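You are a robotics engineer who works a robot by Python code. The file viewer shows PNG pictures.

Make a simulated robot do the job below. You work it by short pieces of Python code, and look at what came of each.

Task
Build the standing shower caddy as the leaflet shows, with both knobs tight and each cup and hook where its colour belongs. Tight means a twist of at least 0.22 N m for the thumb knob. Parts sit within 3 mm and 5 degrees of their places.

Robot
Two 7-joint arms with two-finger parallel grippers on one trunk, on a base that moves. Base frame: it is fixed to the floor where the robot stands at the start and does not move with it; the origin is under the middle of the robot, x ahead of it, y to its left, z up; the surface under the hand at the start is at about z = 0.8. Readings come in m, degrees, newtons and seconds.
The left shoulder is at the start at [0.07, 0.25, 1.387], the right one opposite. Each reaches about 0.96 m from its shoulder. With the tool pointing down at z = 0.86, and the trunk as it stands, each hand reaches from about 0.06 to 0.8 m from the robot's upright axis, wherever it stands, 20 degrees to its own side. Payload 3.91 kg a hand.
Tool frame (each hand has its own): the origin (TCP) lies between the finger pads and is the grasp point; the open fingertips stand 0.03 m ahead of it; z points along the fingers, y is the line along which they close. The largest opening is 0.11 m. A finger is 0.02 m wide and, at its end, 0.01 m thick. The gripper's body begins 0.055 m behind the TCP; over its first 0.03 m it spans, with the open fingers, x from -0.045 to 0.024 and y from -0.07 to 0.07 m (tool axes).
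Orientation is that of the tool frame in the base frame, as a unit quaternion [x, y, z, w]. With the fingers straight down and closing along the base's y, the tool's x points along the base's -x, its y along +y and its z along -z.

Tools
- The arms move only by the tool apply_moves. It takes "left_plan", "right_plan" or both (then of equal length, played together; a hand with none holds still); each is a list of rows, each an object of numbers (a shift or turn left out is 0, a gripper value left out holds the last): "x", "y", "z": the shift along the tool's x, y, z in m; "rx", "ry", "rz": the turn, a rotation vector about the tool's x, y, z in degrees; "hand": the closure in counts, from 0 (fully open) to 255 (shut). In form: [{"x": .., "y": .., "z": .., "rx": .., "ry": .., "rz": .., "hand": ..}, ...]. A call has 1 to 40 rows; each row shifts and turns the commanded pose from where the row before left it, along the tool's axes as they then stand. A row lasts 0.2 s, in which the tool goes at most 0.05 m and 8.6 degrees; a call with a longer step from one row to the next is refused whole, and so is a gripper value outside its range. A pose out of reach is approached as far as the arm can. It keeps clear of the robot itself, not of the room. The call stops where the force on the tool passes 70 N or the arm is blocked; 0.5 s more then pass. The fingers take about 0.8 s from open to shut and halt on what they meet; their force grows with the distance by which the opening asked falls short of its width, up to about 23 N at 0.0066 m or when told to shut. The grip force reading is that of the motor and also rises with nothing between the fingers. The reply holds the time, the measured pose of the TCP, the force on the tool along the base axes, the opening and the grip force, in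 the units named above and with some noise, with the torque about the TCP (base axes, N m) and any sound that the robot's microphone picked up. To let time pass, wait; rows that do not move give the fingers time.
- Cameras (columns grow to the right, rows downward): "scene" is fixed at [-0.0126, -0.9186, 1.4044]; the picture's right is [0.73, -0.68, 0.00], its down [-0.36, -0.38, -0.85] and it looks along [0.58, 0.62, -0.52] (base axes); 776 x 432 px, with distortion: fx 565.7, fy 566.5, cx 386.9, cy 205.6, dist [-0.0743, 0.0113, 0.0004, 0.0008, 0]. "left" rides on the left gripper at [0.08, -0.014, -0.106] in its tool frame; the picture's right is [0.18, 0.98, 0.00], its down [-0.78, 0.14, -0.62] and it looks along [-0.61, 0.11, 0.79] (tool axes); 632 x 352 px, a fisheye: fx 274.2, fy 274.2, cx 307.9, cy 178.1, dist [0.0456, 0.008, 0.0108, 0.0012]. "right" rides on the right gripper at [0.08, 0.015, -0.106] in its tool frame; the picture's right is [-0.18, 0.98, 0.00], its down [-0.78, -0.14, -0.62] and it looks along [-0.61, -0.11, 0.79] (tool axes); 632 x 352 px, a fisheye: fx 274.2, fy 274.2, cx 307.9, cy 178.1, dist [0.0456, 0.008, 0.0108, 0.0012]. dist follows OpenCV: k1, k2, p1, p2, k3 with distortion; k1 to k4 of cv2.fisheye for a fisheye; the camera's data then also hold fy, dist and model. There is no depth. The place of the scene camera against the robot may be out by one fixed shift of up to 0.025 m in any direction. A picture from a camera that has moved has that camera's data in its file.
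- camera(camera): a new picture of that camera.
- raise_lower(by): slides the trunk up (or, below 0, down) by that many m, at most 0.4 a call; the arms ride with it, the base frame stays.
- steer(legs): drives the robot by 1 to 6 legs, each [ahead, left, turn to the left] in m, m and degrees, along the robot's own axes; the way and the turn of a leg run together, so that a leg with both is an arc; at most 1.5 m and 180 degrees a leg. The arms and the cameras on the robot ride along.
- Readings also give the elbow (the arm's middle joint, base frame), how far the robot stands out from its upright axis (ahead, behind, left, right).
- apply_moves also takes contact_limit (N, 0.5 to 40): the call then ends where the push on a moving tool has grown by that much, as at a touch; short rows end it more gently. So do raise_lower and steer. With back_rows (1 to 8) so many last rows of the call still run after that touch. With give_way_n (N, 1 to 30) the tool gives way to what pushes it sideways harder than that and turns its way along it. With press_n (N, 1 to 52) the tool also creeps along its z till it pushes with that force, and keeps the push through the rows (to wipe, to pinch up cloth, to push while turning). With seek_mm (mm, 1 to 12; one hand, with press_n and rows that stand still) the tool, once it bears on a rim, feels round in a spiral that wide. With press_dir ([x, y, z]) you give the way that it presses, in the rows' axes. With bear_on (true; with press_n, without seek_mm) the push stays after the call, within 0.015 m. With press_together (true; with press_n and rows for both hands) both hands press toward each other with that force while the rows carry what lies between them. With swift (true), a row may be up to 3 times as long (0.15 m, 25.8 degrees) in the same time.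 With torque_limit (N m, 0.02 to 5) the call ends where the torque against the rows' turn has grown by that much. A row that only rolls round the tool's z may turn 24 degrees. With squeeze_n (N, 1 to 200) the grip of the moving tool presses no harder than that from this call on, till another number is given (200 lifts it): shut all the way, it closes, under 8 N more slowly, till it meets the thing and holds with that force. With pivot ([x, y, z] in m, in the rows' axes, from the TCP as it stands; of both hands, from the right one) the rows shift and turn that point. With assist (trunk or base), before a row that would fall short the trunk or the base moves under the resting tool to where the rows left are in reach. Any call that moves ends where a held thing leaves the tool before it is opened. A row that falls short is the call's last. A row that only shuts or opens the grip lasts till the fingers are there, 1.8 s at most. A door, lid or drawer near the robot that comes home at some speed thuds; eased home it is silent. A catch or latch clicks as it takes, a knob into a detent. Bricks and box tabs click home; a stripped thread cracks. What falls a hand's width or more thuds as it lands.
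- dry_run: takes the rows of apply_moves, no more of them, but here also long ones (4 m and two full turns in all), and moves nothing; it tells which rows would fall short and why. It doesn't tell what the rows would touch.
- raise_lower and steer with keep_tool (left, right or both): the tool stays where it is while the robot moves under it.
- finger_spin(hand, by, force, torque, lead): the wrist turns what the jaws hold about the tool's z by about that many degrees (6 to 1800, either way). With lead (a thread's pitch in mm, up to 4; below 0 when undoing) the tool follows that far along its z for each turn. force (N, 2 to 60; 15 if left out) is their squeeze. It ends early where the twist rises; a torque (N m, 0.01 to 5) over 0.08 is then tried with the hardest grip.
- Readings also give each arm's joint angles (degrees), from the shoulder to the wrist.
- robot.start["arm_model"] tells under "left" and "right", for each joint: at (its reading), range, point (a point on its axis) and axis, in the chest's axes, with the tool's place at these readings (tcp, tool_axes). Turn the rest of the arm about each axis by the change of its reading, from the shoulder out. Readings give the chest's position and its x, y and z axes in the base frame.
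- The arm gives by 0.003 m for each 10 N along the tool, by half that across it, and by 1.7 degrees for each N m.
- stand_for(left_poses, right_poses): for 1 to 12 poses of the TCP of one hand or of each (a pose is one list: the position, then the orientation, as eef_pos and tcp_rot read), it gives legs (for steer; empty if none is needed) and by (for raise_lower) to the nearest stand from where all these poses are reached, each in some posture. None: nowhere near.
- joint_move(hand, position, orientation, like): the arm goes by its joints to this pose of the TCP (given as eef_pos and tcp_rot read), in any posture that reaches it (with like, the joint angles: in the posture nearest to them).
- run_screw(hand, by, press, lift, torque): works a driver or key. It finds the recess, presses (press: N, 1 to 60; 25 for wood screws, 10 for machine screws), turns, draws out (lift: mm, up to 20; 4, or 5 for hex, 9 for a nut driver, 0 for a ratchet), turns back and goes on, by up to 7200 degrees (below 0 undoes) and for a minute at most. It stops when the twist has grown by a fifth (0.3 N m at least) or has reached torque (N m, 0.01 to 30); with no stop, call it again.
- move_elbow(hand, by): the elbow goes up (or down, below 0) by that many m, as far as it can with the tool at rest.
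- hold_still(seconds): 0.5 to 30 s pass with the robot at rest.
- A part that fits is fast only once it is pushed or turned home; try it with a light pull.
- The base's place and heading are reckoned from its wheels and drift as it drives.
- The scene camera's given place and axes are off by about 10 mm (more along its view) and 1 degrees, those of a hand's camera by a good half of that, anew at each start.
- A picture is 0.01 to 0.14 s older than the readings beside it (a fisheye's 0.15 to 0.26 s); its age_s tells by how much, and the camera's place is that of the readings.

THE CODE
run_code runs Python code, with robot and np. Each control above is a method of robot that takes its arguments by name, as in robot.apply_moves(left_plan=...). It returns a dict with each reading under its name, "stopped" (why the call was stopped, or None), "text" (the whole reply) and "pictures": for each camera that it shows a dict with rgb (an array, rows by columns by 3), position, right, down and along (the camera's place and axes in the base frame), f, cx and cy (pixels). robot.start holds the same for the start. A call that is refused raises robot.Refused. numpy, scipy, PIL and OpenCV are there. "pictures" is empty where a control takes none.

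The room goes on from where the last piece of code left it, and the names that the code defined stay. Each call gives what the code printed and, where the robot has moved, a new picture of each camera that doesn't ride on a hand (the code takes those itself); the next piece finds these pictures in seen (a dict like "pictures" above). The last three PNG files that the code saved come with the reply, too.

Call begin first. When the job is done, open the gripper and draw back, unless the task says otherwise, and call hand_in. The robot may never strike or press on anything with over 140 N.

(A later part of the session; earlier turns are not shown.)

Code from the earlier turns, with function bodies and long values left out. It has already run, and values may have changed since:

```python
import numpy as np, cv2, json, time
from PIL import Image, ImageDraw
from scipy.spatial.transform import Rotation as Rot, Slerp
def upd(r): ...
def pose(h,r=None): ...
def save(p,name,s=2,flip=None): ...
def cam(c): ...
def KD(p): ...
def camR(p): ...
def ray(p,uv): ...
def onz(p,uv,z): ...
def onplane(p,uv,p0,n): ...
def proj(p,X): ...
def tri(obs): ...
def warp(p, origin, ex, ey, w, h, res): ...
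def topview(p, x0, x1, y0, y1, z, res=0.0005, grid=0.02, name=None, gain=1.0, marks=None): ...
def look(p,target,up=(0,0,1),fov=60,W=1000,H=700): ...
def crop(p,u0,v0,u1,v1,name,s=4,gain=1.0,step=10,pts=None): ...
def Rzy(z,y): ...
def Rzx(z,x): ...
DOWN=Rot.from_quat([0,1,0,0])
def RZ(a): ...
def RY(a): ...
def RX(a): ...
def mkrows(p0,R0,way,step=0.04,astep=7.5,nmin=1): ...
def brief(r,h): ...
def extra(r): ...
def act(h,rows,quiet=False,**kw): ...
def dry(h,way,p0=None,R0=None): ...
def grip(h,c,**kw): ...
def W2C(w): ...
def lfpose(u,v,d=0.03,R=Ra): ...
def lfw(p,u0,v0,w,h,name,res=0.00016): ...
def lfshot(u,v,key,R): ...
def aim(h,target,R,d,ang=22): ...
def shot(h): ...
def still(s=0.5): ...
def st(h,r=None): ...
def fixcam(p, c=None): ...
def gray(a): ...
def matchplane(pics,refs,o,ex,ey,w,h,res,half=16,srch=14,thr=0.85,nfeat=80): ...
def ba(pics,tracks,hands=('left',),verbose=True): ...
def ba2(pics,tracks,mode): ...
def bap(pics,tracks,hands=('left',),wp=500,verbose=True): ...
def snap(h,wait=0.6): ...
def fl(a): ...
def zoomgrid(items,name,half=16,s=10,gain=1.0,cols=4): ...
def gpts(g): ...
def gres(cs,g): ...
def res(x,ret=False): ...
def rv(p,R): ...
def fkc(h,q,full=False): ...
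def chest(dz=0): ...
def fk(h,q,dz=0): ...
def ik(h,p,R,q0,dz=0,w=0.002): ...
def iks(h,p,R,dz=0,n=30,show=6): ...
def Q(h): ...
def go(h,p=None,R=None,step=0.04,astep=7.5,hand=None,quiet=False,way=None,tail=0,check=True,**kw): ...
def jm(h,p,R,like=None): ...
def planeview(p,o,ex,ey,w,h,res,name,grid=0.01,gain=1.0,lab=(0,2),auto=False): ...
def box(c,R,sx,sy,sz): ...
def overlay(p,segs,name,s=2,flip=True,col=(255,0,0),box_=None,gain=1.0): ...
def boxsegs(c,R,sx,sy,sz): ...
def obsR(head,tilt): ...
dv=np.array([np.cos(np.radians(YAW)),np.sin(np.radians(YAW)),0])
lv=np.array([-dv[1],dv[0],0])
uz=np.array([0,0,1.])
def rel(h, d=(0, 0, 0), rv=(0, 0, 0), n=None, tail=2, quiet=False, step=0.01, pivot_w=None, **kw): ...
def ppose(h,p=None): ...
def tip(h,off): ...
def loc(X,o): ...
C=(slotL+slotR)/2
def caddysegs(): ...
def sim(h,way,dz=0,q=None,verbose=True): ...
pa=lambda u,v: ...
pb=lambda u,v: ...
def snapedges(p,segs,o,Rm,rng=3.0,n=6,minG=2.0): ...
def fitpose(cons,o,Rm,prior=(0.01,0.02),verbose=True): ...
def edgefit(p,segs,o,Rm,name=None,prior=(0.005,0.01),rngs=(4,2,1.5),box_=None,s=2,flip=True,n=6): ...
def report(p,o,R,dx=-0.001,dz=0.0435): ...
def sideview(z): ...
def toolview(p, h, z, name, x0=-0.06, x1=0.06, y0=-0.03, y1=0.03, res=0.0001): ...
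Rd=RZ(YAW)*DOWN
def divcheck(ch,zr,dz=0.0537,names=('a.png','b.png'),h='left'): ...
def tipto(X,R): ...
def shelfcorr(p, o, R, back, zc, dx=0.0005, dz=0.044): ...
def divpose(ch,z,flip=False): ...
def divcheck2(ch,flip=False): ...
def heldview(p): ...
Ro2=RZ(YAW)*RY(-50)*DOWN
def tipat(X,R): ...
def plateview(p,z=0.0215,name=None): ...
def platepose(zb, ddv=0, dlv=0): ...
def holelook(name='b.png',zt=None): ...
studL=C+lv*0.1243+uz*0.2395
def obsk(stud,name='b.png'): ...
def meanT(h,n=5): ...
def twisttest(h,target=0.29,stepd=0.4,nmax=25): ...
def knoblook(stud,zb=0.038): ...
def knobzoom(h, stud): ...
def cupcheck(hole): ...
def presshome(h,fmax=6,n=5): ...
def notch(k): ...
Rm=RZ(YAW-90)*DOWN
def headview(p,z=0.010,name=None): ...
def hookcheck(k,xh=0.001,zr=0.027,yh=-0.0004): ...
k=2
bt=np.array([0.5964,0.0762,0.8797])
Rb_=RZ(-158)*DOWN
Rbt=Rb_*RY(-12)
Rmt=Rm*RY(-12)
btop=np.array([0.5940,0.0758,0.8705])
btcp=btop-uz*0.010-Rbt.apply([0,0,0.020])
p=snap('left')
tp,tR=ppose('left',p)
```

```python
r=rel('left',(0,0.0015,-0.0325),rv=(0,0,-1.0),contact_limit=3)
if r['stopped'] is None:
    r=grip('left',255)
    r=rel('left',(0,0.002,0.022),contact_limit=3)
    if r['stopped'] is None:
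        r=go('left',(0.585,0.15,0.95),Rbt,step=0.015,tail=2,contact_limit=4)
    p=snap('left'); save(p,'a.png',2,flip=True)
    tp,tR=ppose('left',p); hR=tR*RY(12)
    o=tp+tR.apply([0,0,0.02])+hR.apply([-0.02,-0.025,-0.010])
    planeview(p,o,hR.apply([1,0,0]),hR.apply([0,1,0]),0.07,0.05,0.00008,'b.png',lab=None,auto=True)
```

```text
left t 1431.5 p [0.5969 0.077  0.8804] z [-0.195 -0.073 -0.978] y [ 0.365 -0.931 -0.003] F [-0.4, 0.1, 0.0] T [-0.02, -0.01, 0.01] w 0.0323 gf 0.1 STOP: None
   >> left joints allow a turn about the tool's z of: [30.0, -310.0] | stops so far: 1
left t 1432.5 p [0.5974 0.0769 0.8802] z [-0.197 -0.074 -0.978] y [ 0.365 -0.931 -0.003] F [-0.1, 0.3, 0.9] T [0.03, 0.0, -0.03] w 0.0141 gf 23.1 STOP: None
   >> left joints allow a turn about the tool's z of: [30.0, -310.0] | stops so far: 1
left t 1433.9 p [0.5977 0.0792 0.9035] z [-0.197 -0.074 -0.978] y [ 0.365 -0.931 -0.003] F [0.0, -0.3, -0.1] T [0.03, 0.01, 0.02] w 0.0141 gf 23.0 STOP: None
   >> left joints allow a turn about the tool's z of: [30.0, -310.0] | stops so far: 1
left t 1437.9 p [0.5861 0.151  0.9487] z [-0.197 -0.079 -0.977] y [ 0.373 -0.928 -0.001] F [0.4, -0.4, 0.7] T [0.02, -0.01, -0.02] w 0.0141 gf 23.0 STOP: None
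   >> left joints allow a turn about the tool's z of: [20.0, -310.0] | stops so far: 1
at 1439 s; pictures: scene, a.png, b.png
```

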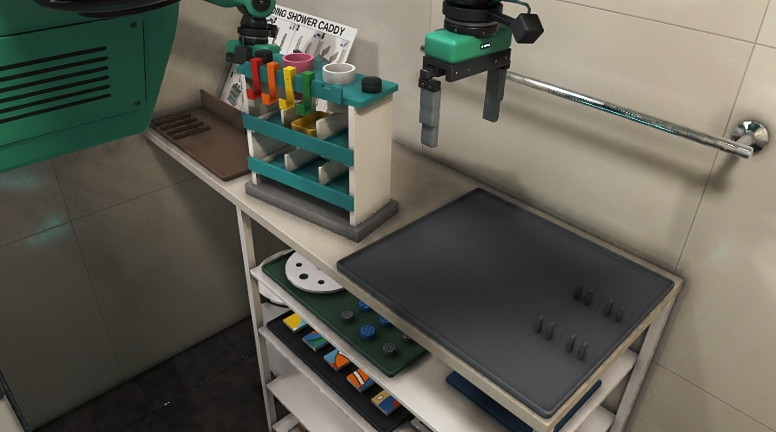

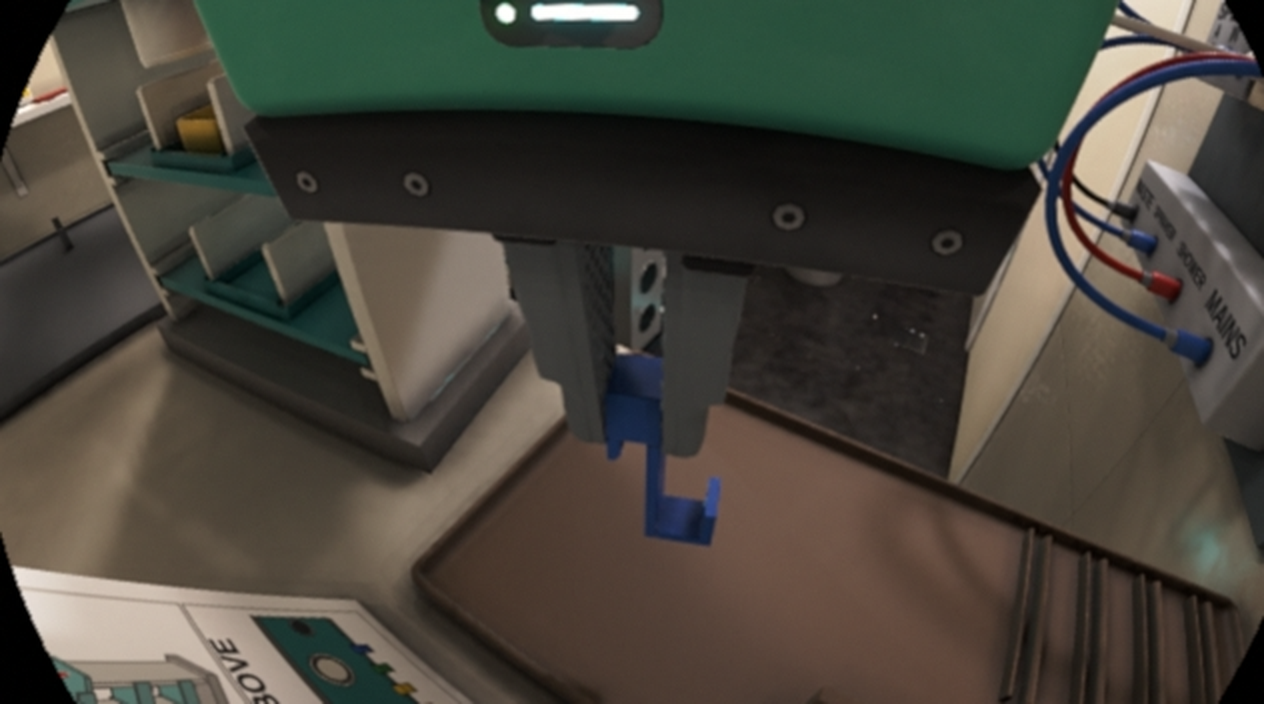

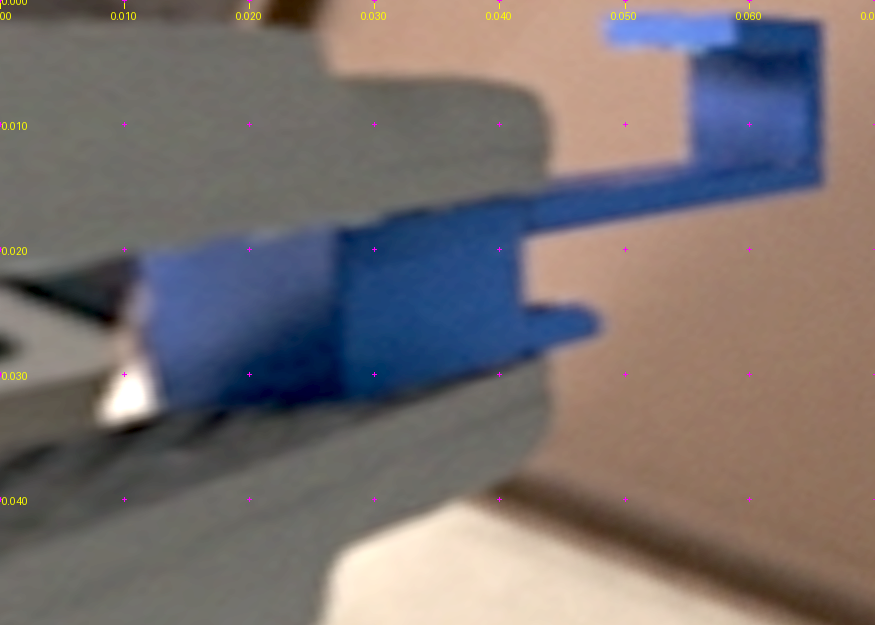

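```python
k=4
way=[((0.54,0.18,1.05),Rbt),((0.50,0.18,1.195),Rmt),(notch(k)+uz*0.12-dv*0.01,Rmt)]
sim('left',way+[(notch(k)+uz*0.027,Rmt)])
r=go('left',way=way,step=0.03,tail=2)
off=Rmt.apply([0.0008,0,0.027])
r=go('left',notch(k)+uz*0.027-dv*0.004-off,Rmt,step=0.01,tail=2,contact_limit=3)
p=hookcheck(k,0.0008,0.027)
```

```text
q [  71.   71.  -88.   86.   92.  -83. -144.] err 0.0 elbow [0.229 0.27  1.341]
  q [ 79.  87. -80. 102. 100. -84. -63.] err 0.0 elbow [0.129 0.297 1.385]
  q [ 83.  44. -83. 121.  87. -82.  -2.] err 0.0 elbow [0.387 0.163 1.353]
  q [ 75.  44. -88. 117.  77. -75.  -4.] err 0.0 elbow [0.381 0.16  1.31 ]
  max elbow y 0.297
left t 1445.6 p [ 0.5023 -0.2294  1.1941] z [ 0.049 -0.199 -0.979] y [0.978 0.209 0.007] F [0.0, 0.0, -0.2] T [0.01, -0.01, -0.01] w 0.0141 gf 23.5 STOP: None
   >> left joints allow a turn about the tool's z of: [170.0, -170.0] | stops so far: 1
left t 1448.8 p [ 0.51   -0.2246  1.1264] z [ 0.042 -0.205 -0.978] y [ 0.976  0.217 -0.003] F [0.0, 0.1, -0.5] T [-0.03, -0.01, 0.02] w 0.0141 gf 23.2 STOP: None
   >> left joints allow a turn about the tool's z of: [170.0, -180.0] | stops so far: 1
slot roof rel notch floor [-4.1  -2.04 24.83] rot [-11.86  -2.49   0.17]
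at 1449 s; pictures: scene, a.png, b.png
```

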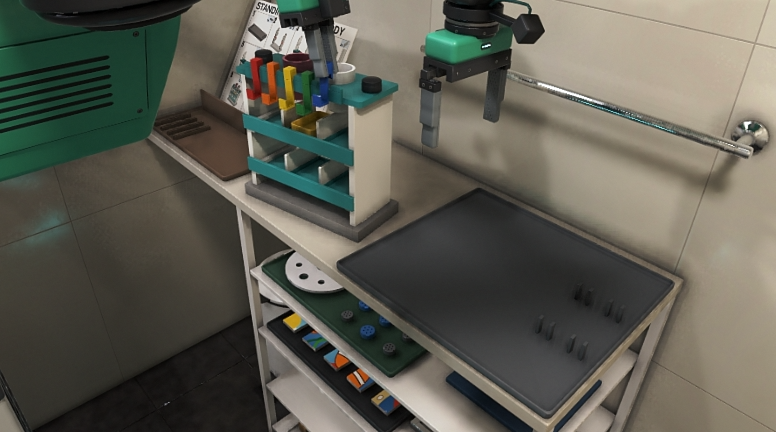

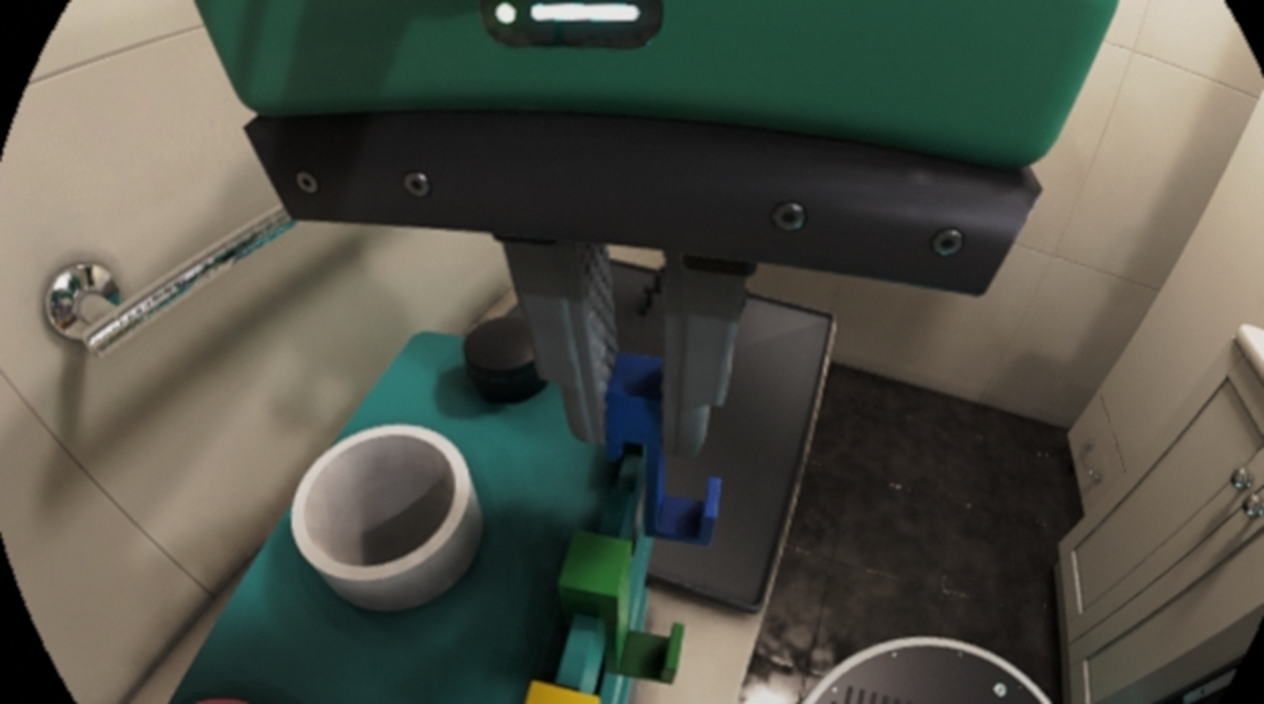

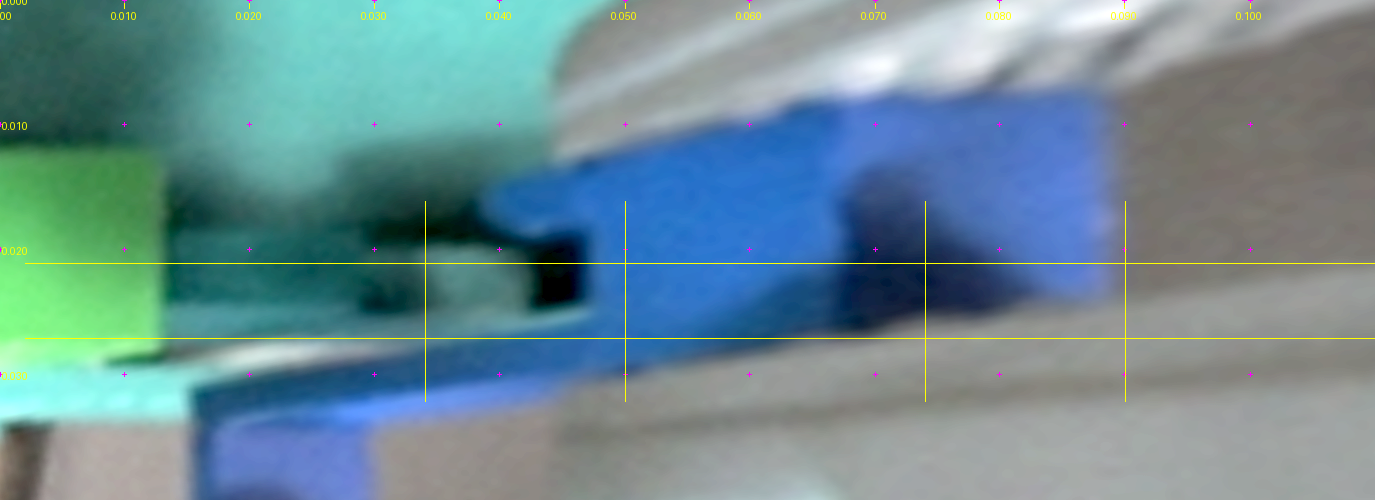

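```python
r=rel('left',dv*0.0026+lv*0.003-uz*0.008,contact_limit=3)
p=hookcheck(k,0.0008,0.027)
```

```text
left t 1450.3 p [ 0.5124 -0.2195  1.1189] z [ 0.042 -0.205 -0.978] y [ 0.976  0.217 -0.003] F [0.0, -0.1, -0.1] T [0.01, 0.01, 0.01] w 0.0141 gf 23.4 STOP: None
   >> left joints allow a turn about the tool's z of: [170.0, -180.0] | stops so far: 1
slot roof rel notch floor [-1.71  1.71 18.23] rot [-11.82  -2.45  -0.01]
at 1451 s; pictures: scene, a.png, b.png
```

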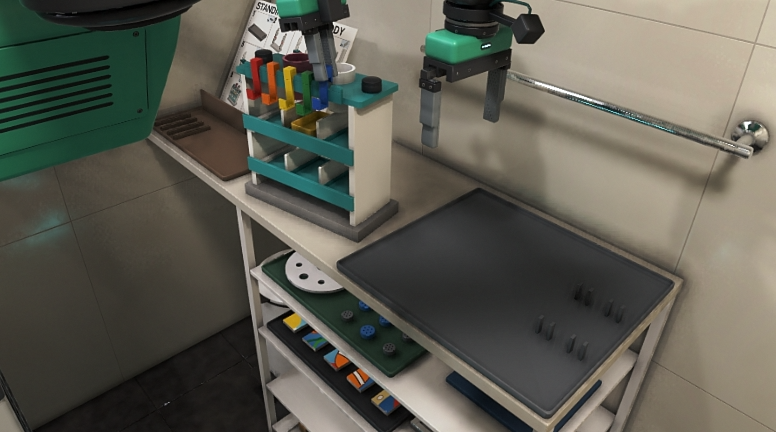

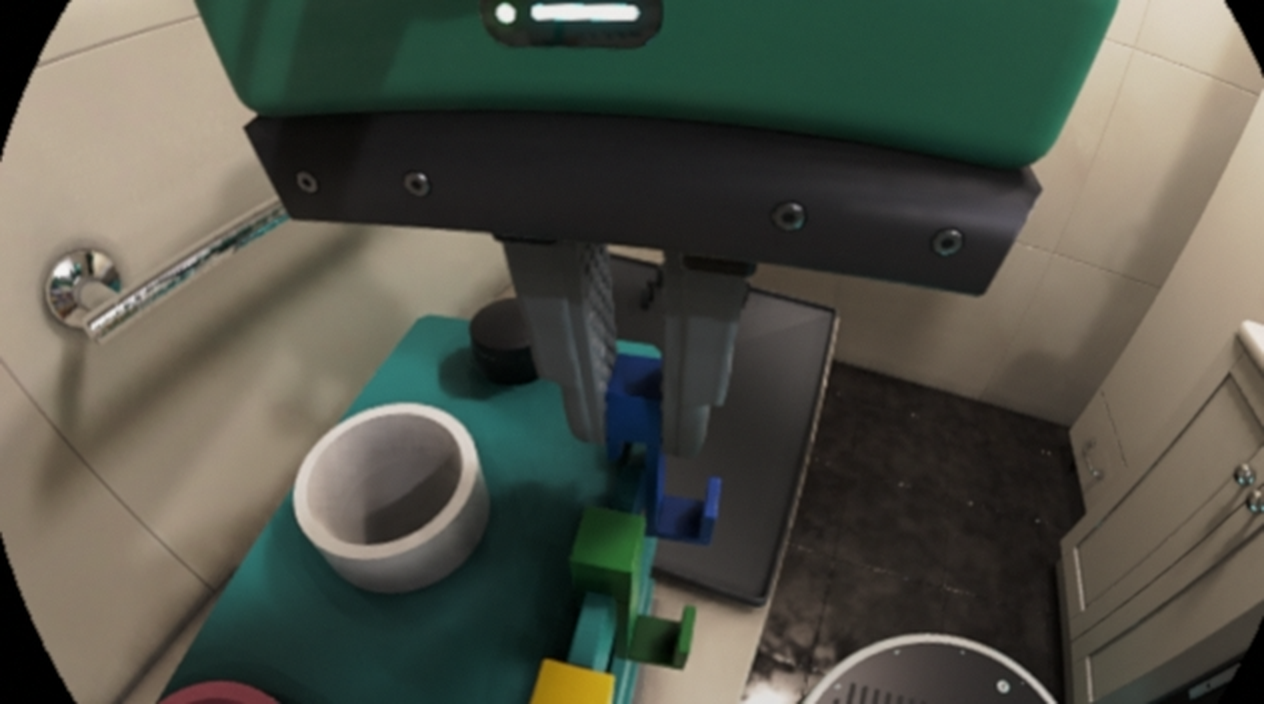

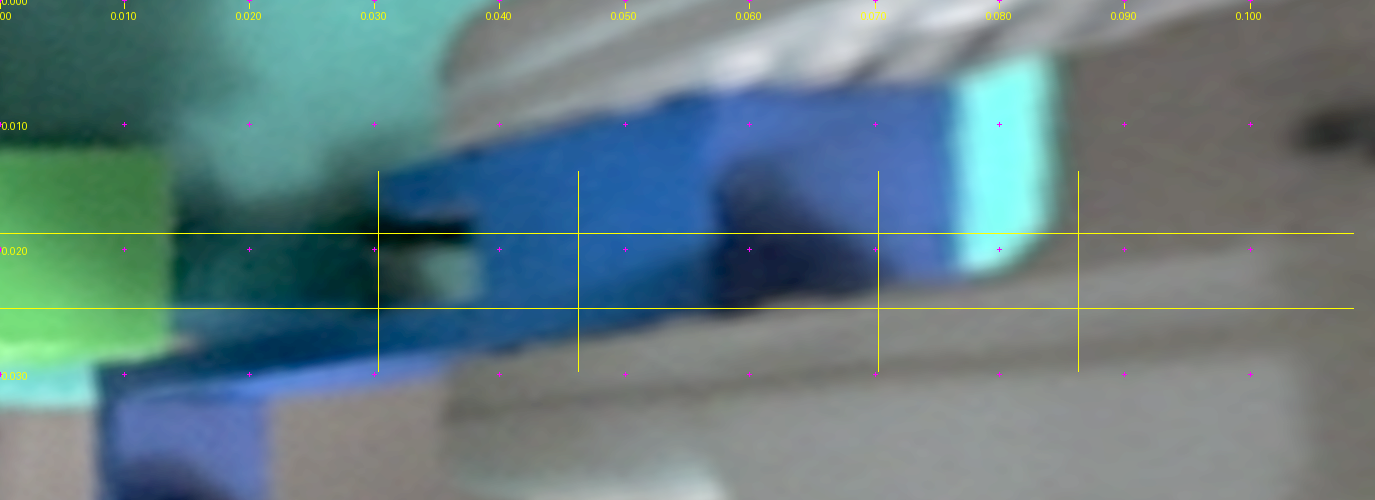

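```python
r=rel('left',dv*0.0002-lv*0.0003-uz*0.018,contact_limit=3,step=0.004)
p=hookcheck(k,0.0008,0.027)
```

```text
left t 1452.5 p [ 0.5129 -0.2211  1.1077] z [ 0.044 -0.206 -0.978] y [ 0.976  0.217 -0.002] F [0.9, -2.1, 1.8] T [-0.04, -0.04, -0.01] w 0.0141 gf 23.3 STOP: stopped in row 5 (left hand): the force on the tool changed by as much as was asked; the commanded pose now lies on the row's line, as far along as the tool got
   >> left joints allow a turn about the tool's z of: [170.0, -180.0] | stops so far: 1 | stopped in row 5 (left hand): the force on the tool changed by as much as was asked; the commanded pose now lies on the row's line, as far along as the tool got
slot roof rel notch floor [-1.04 -0.41  7.  ] rot [-11.96  -2.49   0.08]
at 1453 s; pictures: scene, a.png, b.png
```

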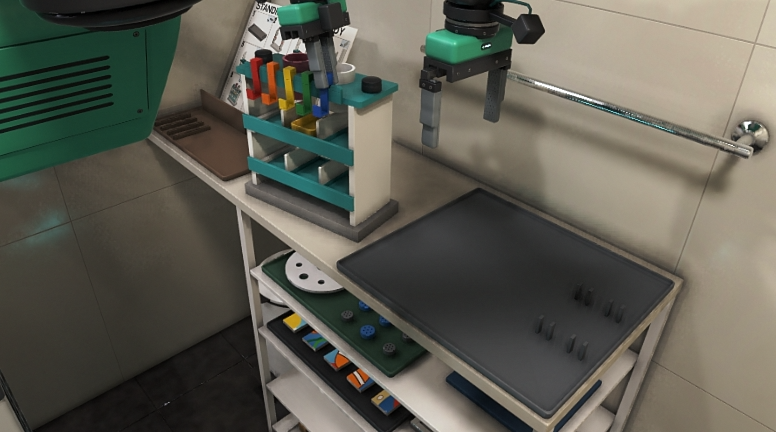

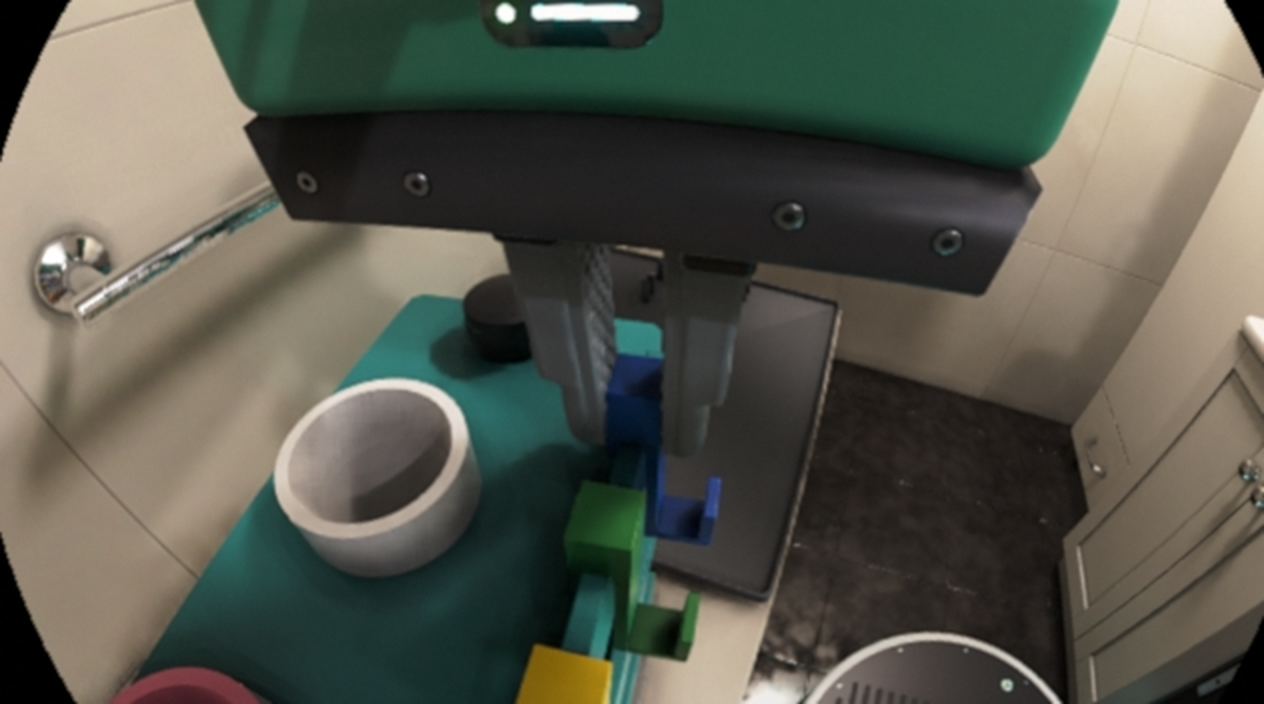

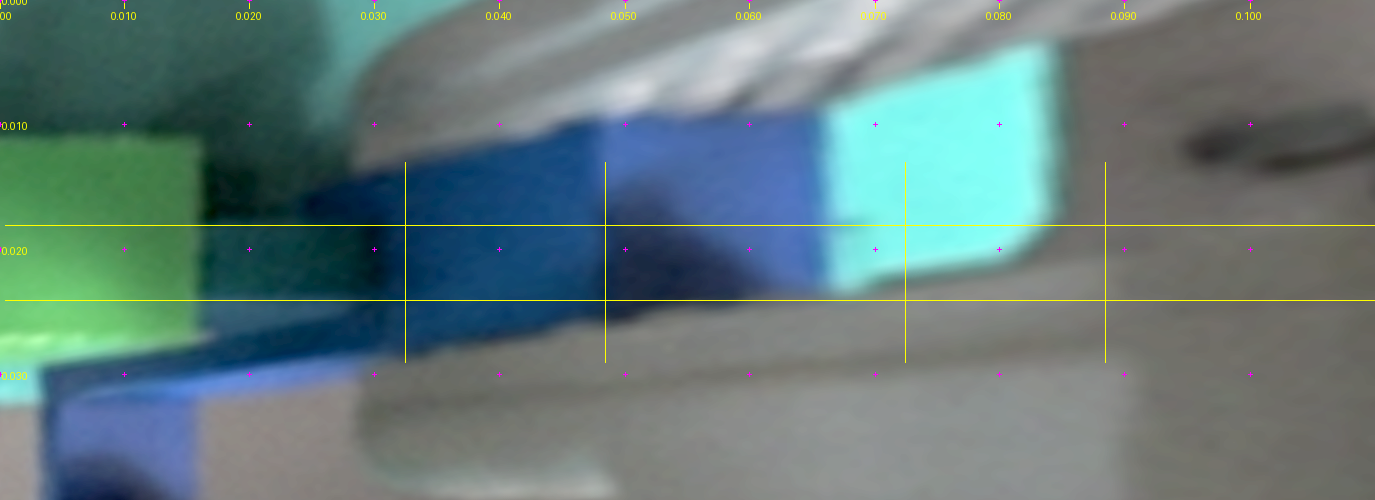

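```python
r=rel('left',uz*0.0015-lv*0.0013)
r=rel('left',-uz*0.009,contact_limit=3,step=0.003)
p=hookcheck(k,0.0008,0.027)
```

```text
left t 1453.8 p [ 0.5124 -0.2212  1.1082] z [ 0.042 -0.205 -0.978] y [ 0.976  0.217 -0.003] F [-0.9, 1.5, -0.7] T [-0.03, 0.01, 0.02] w 0.0141 gf 22.6 STOP: None
   >> left joints allow a turn about the tool's z of: [170.0, -180.0] | stops so far: 1
left t 1455.0 p [ 0.5133 -0.2217  1.1017] z [ 0.042 -0.205 -0.978] y [ 0.976  0.217 -0.003] F [-0.3, -1.2, 2.5] T [-0.05, -0.03, 0.01] w 0.0141 gf 22.9 STOP: None
   >> left joints allow a turn about the tool's z of: [170.0, -180.0] | stops so far: 1
slot roof rel notch floor [-0.76  0.23  0.08] rot [-11.85  -2.58   0.03]
at 1456 s; pictures: scene, a.png, b.png
```

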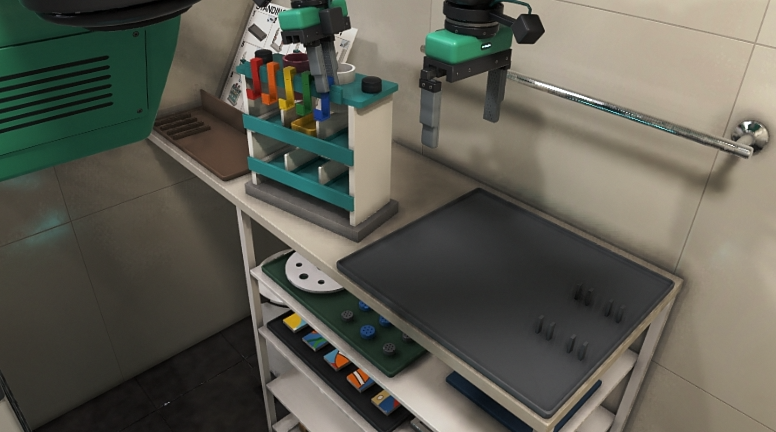

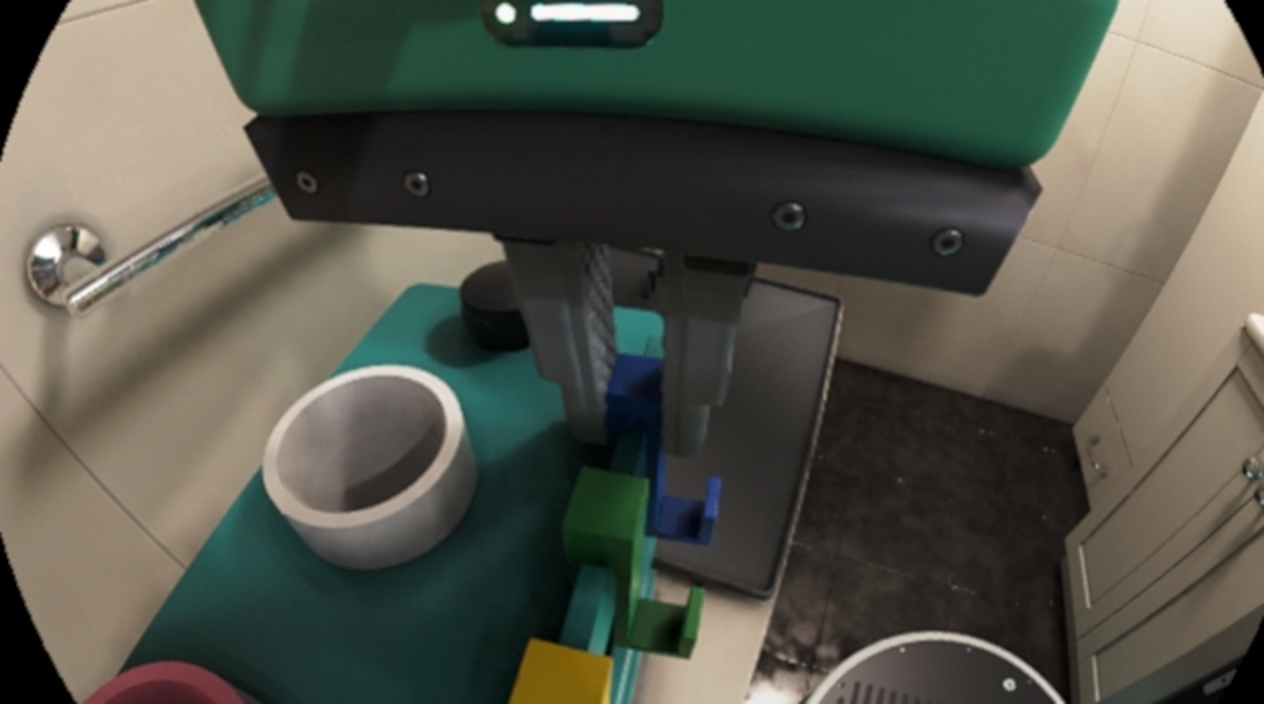

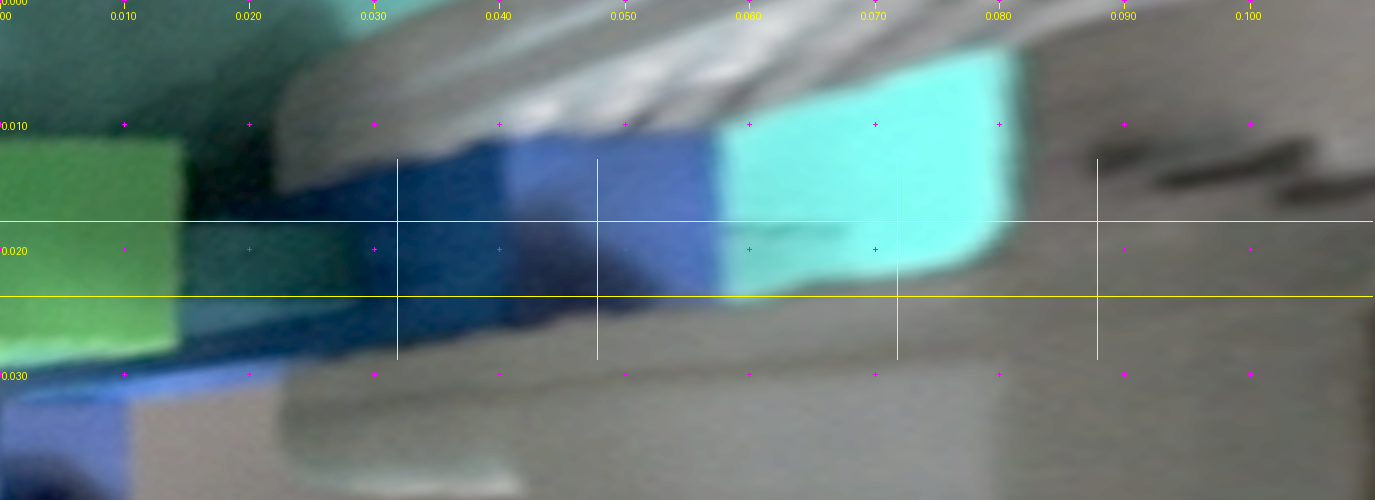

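```python
presshome('left',3.5)
r=grip('left',W2C(0.028))
r=rel('left',uz*0.05,contact_limit=4)
p=snap('left'); save(p,'a.png',2,flip=True)
planeview(p,notch(k)+uz*0.0175+dv*0.02+lv*0.10,-lv,-dv,0.15,0.05,0.0001,'b.png',lab=None,auto=True);
```

```text
0 [-58.4 -74.9 276.6] [ 0.7 -0.   4.7] []
left t 1458.4 p [ 0.5133 -0.2212  1.1007] z [ 0.042 -0.205 -0.978] y [ 0.976  0.217 -0.003] F [0.3, -0.7, -0.5] T [0.02, -0.01, 0.01] w 0.0284 gf 0.2 STOP: None
   >> left joints allow a turn about the tool's z of: [170.0, -180.0] | stops so far: 1
left t 1460.9 p [ 0.5129 -0.2224  1.1507] z [ 0.042 -0.205 -0.978] y [ 0.976  0.217 -0.003] F [1.1, 1.0, 0.0] T [0.04, -0.03, 0.03] w 0.0284 gf 0.2 STOP: None
   >> left joints allow a turn about the tool's z of: [170.0, -170.0] | stops so far: 1
at 1462 s; pictures: scene, a.png, b.png
```

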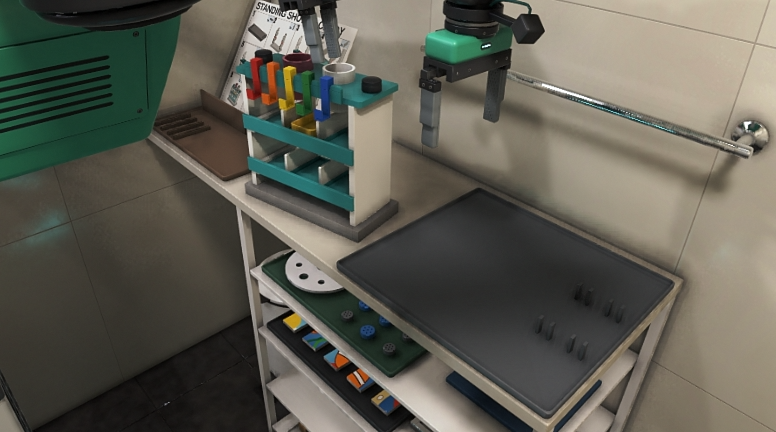

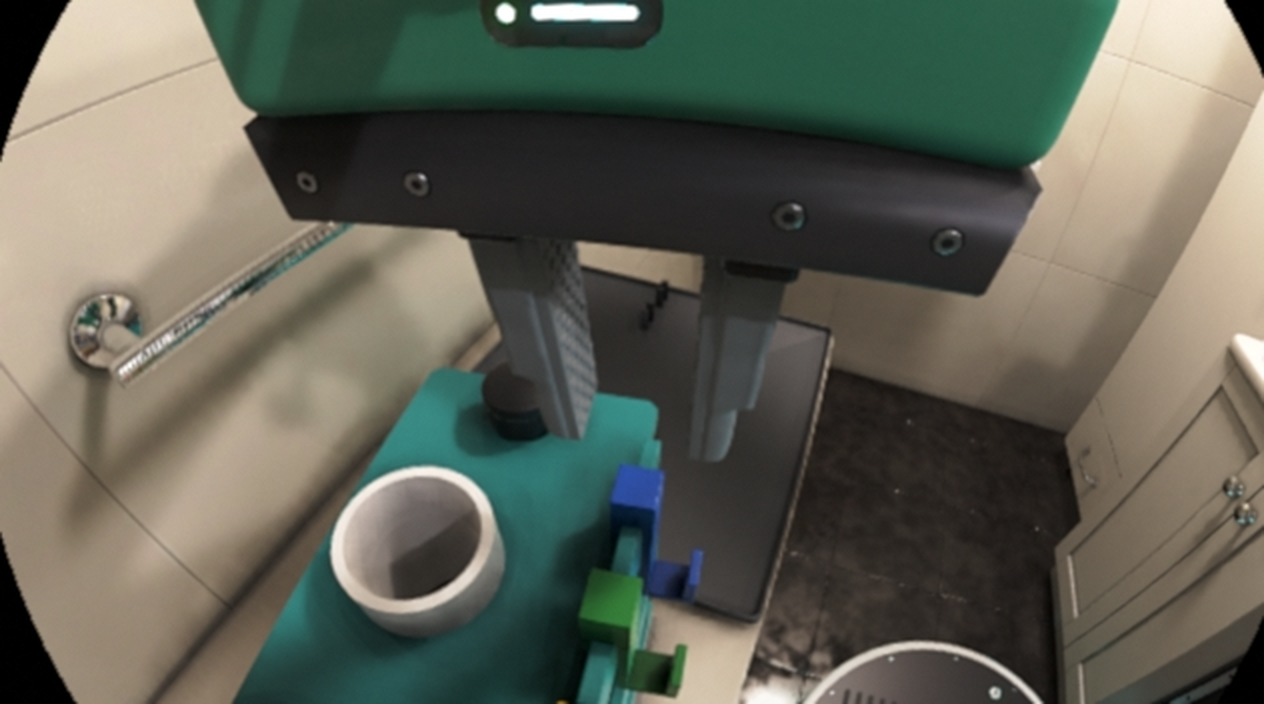

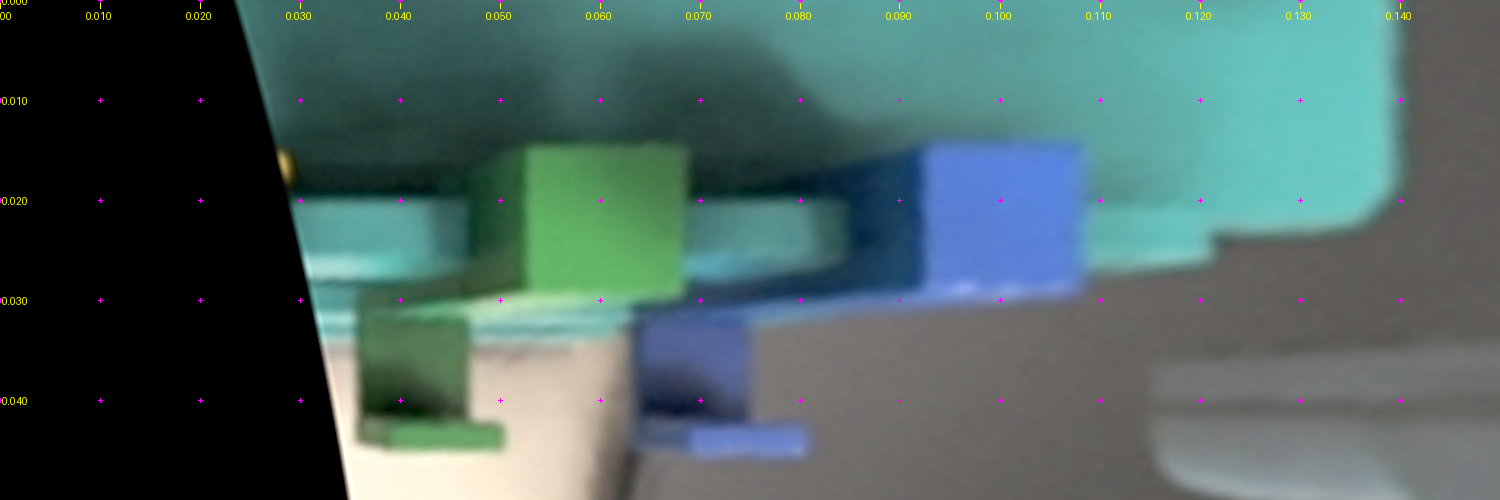

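```python
way=[(notch(4)+uz*0.115,Rm),(C-dv*0.13+uz*0.365,Rd),(C-dv*0.14+uz*0.33,Ro2),(C-dv*0.135+uz*0.27,Ro2)]
sim('left',way); dry('left',way)
```

```text
q [ 86.  39. -86. 116.  88. -93.  -0.] err 0.0 elbow [0.414 0.13  1.362]
  q [ 85.  52. -85. 133.  88. -93.  94.] err 0.0 elbow [0.352 0.198 1.36 ]
  q [  66.   40.  -95.  143.   17. -114.  106.] err 4.66 elbow [0.381 0.138 1.253]
  q [  21.   40.  -61.  143.  -13. -105.   74.] err 1.34 elbow [0.212 0.139 1.089]
  max elbow y 0.198
left hand would fall short: row 3, 4 (row 3: joint 4 at its end (1 is at the shoulder); short by 0.021 m and 29.0 degrees; the last pose is in reach with the trunk moved by 0.05 m; with assist the robot looks for a place from which the rows are in reach)
at 1462 s; pictures: scene
```

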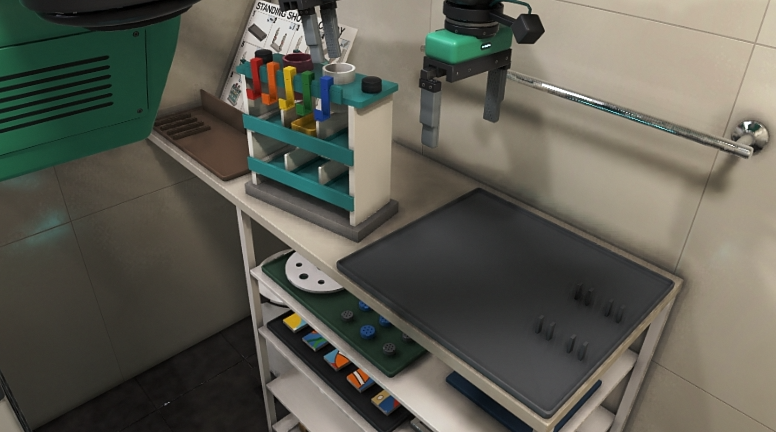

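```python
Rf=Rot.from_rotvec(-lv*np.radians(22))*Rd
print(Rf.as_matrix().T.round(2))
way=[(notch(4)+uz*0.115,Rm),(C-dv*0.125+uz*0.365,Rd),(C-dv*0.13+uz*0.30,Rd),(C-dv*0.125+uz*0.245,Rf)]
sim('left',way); dry('left',way)
```

```text
[[-0.91 -0.2  -0.37]
 [-0.21  0.98  0.  ]
 [ 0.37  0.08 -0.93]]
  q [ 86.  39. -86. 116.  88. -93.  -0.] err 0.0 elbow [0.414 0.13  1.362]
  q [ 85.  52. -85. 132.  88. -93.  93.] err 0.0 elbow [0.352 0.198 1.36 ]
  q [ 78.  52. -90. 132.  79. -88.  93.] err 0.0 elbow [0.348 0.198 1.329]
  q [ 71.  50. -98. 138.  43. -89. 104.] err 0.0 elbow [0.347 0.189 1.292]
  max elbow y 0.198
every row is in reach
at 1462 s; pictures: scene
```

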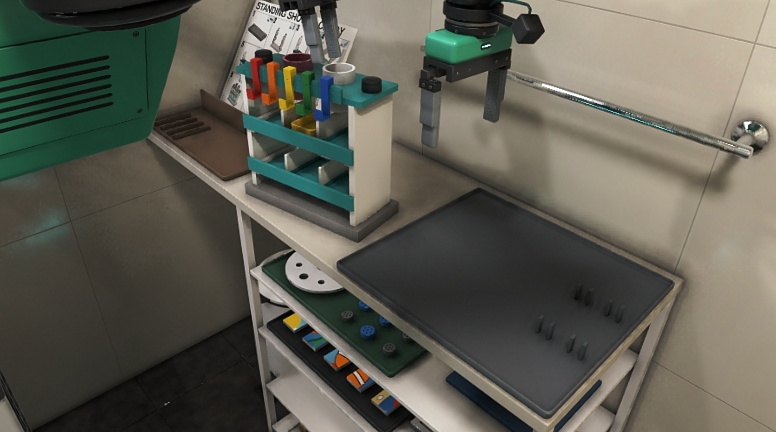

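```python
r=go('left',way=[(notch(4)+uz*0.115,Rm),(C-dv*0.125+uz*0.365,Rd)],step=0.03,tail=1)
r=grip('left',0)
r=go('left',way=[(C-dv*0.135+uz*0.31,Rd),(C-dv*0.135+uz*0.255,Rf)],step=0.02,tail=3)
p=snap('left'); save(p,'a.png',2,flip=True)
planeview(p,C-dv*0.0655+lv*0.15+uz*0.29,-lv,-uz,0.30,0.13,0.0002,'b.png',lab=None,auto=True);
```

```text
left t 1464.8 p [ 0.4327 -0.1619  1.1875] z [ 0.004 -0.002 -1.   ] y [-0.219  0.976 -0.002] F [-0.1, 1.0, 0.1] T [0.04, -0.01, 0.04] w 0.0284 gf 0.1 STOP: None
   >> left joints allow a turn about the tool's z of: [260.0, -80.0] | stops so far: 1
left t 1466.1 p [ 0.4326 -0.1625  1.1897] z [ 0.002 -0.002 -1.   ] y [-0.217  0.976 -0.002] F [0.1, -0.4, -0.8] T [0.04, -0.02, 0.01] w 0.1092 gf 0.0 STOP: None
   >> left joints allow a turn about the tool's z of: [260.0, -70.0] | stops so far: 1
left t 1468.3 p [ 0.4219 -0.165   1.0779] z [ 0.362  0.082 -0.928] y [-0.219  0.976  0.   ] F [-0.5, 0.1, 0.0] T [0.01, 0.0, -0.01] w 0.1092 gf 0.1 STOP: None
   >> left joints allow a turn about the tool's z of: [310.0, -100.0] | stops so far: 1
at 1469 s; pictures: scene, a.png, b.png
```

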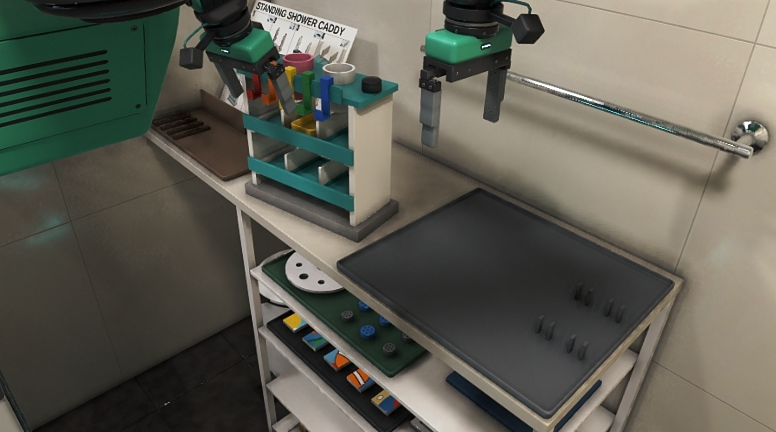

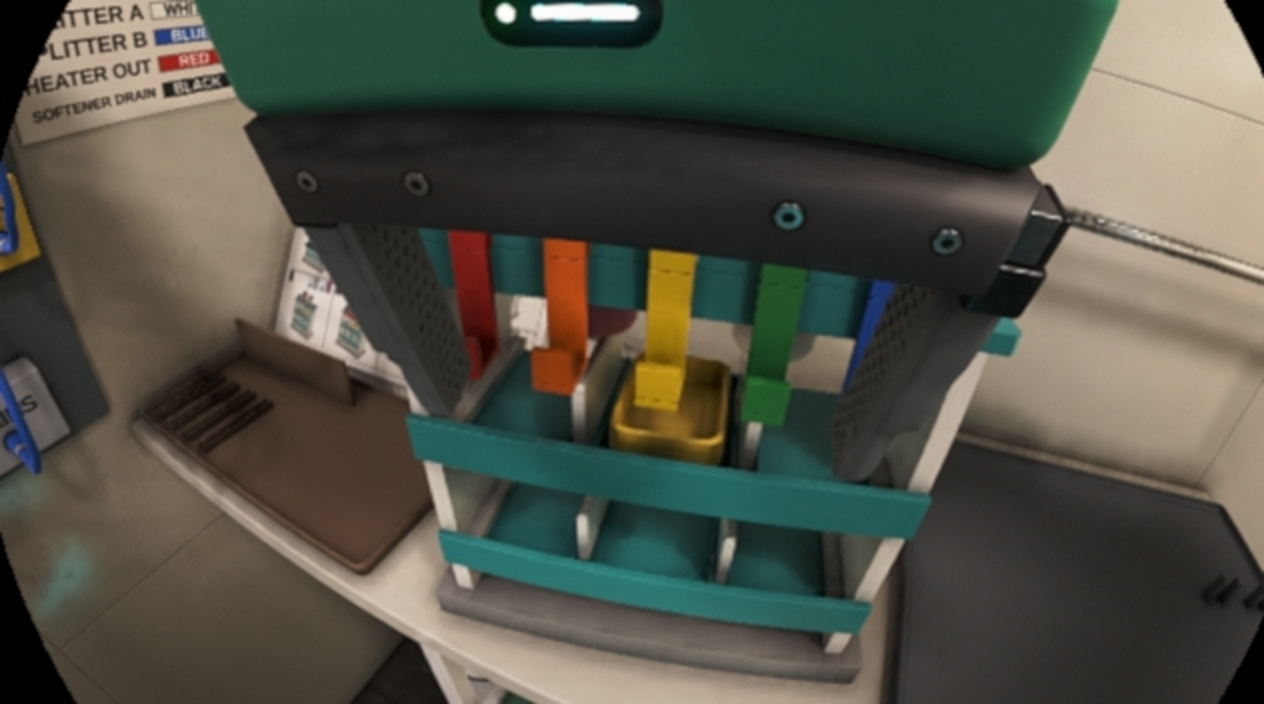

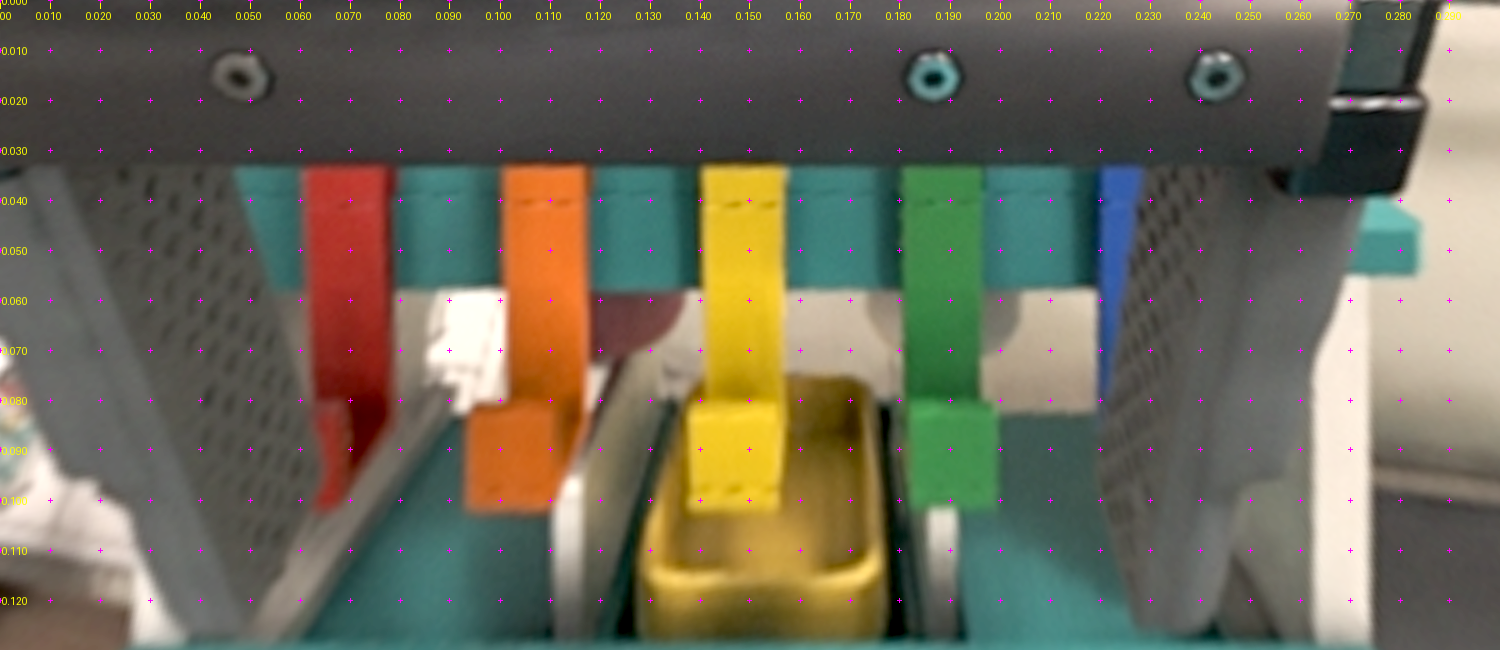

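```python
r=go('left',way=[(C-dv*0.125+uz*0.335,Rot.from_rotvec(-lv*np.radians(15))*Rd)],step=0.02,tail=3)
p=snap('left'); save(p,'a.png',2,flip=True)
planeview(p,C-dv*0.0655+lv*0.15+uz*0.33,-lv,-uz,0.30,0.16,0.0002,'b.png',lab=None,auto=True);
ps=cam('scene'); Image.fromarray(ps['rgb'][30:260,200:420]).resize((880,920),Image.LANCZOS).save('c.png')
```

```text
left t 1470.6 p [ 0.4321 -0.1632  1.1587] z [ 0.255  0.055 -0.965] y [-0.213  0.977 -0.   ] F [0.4, 0.3, 0.0] T [0.04, -0.01, -0.02] w 0.1092 gf 0.1 STOP: None
   >> left joints allow a turn about the tool's z of: [280.0, -80.0] | stops so far: 1
at 1471 s; pictures: scene, a.png, b.png, c.png
```

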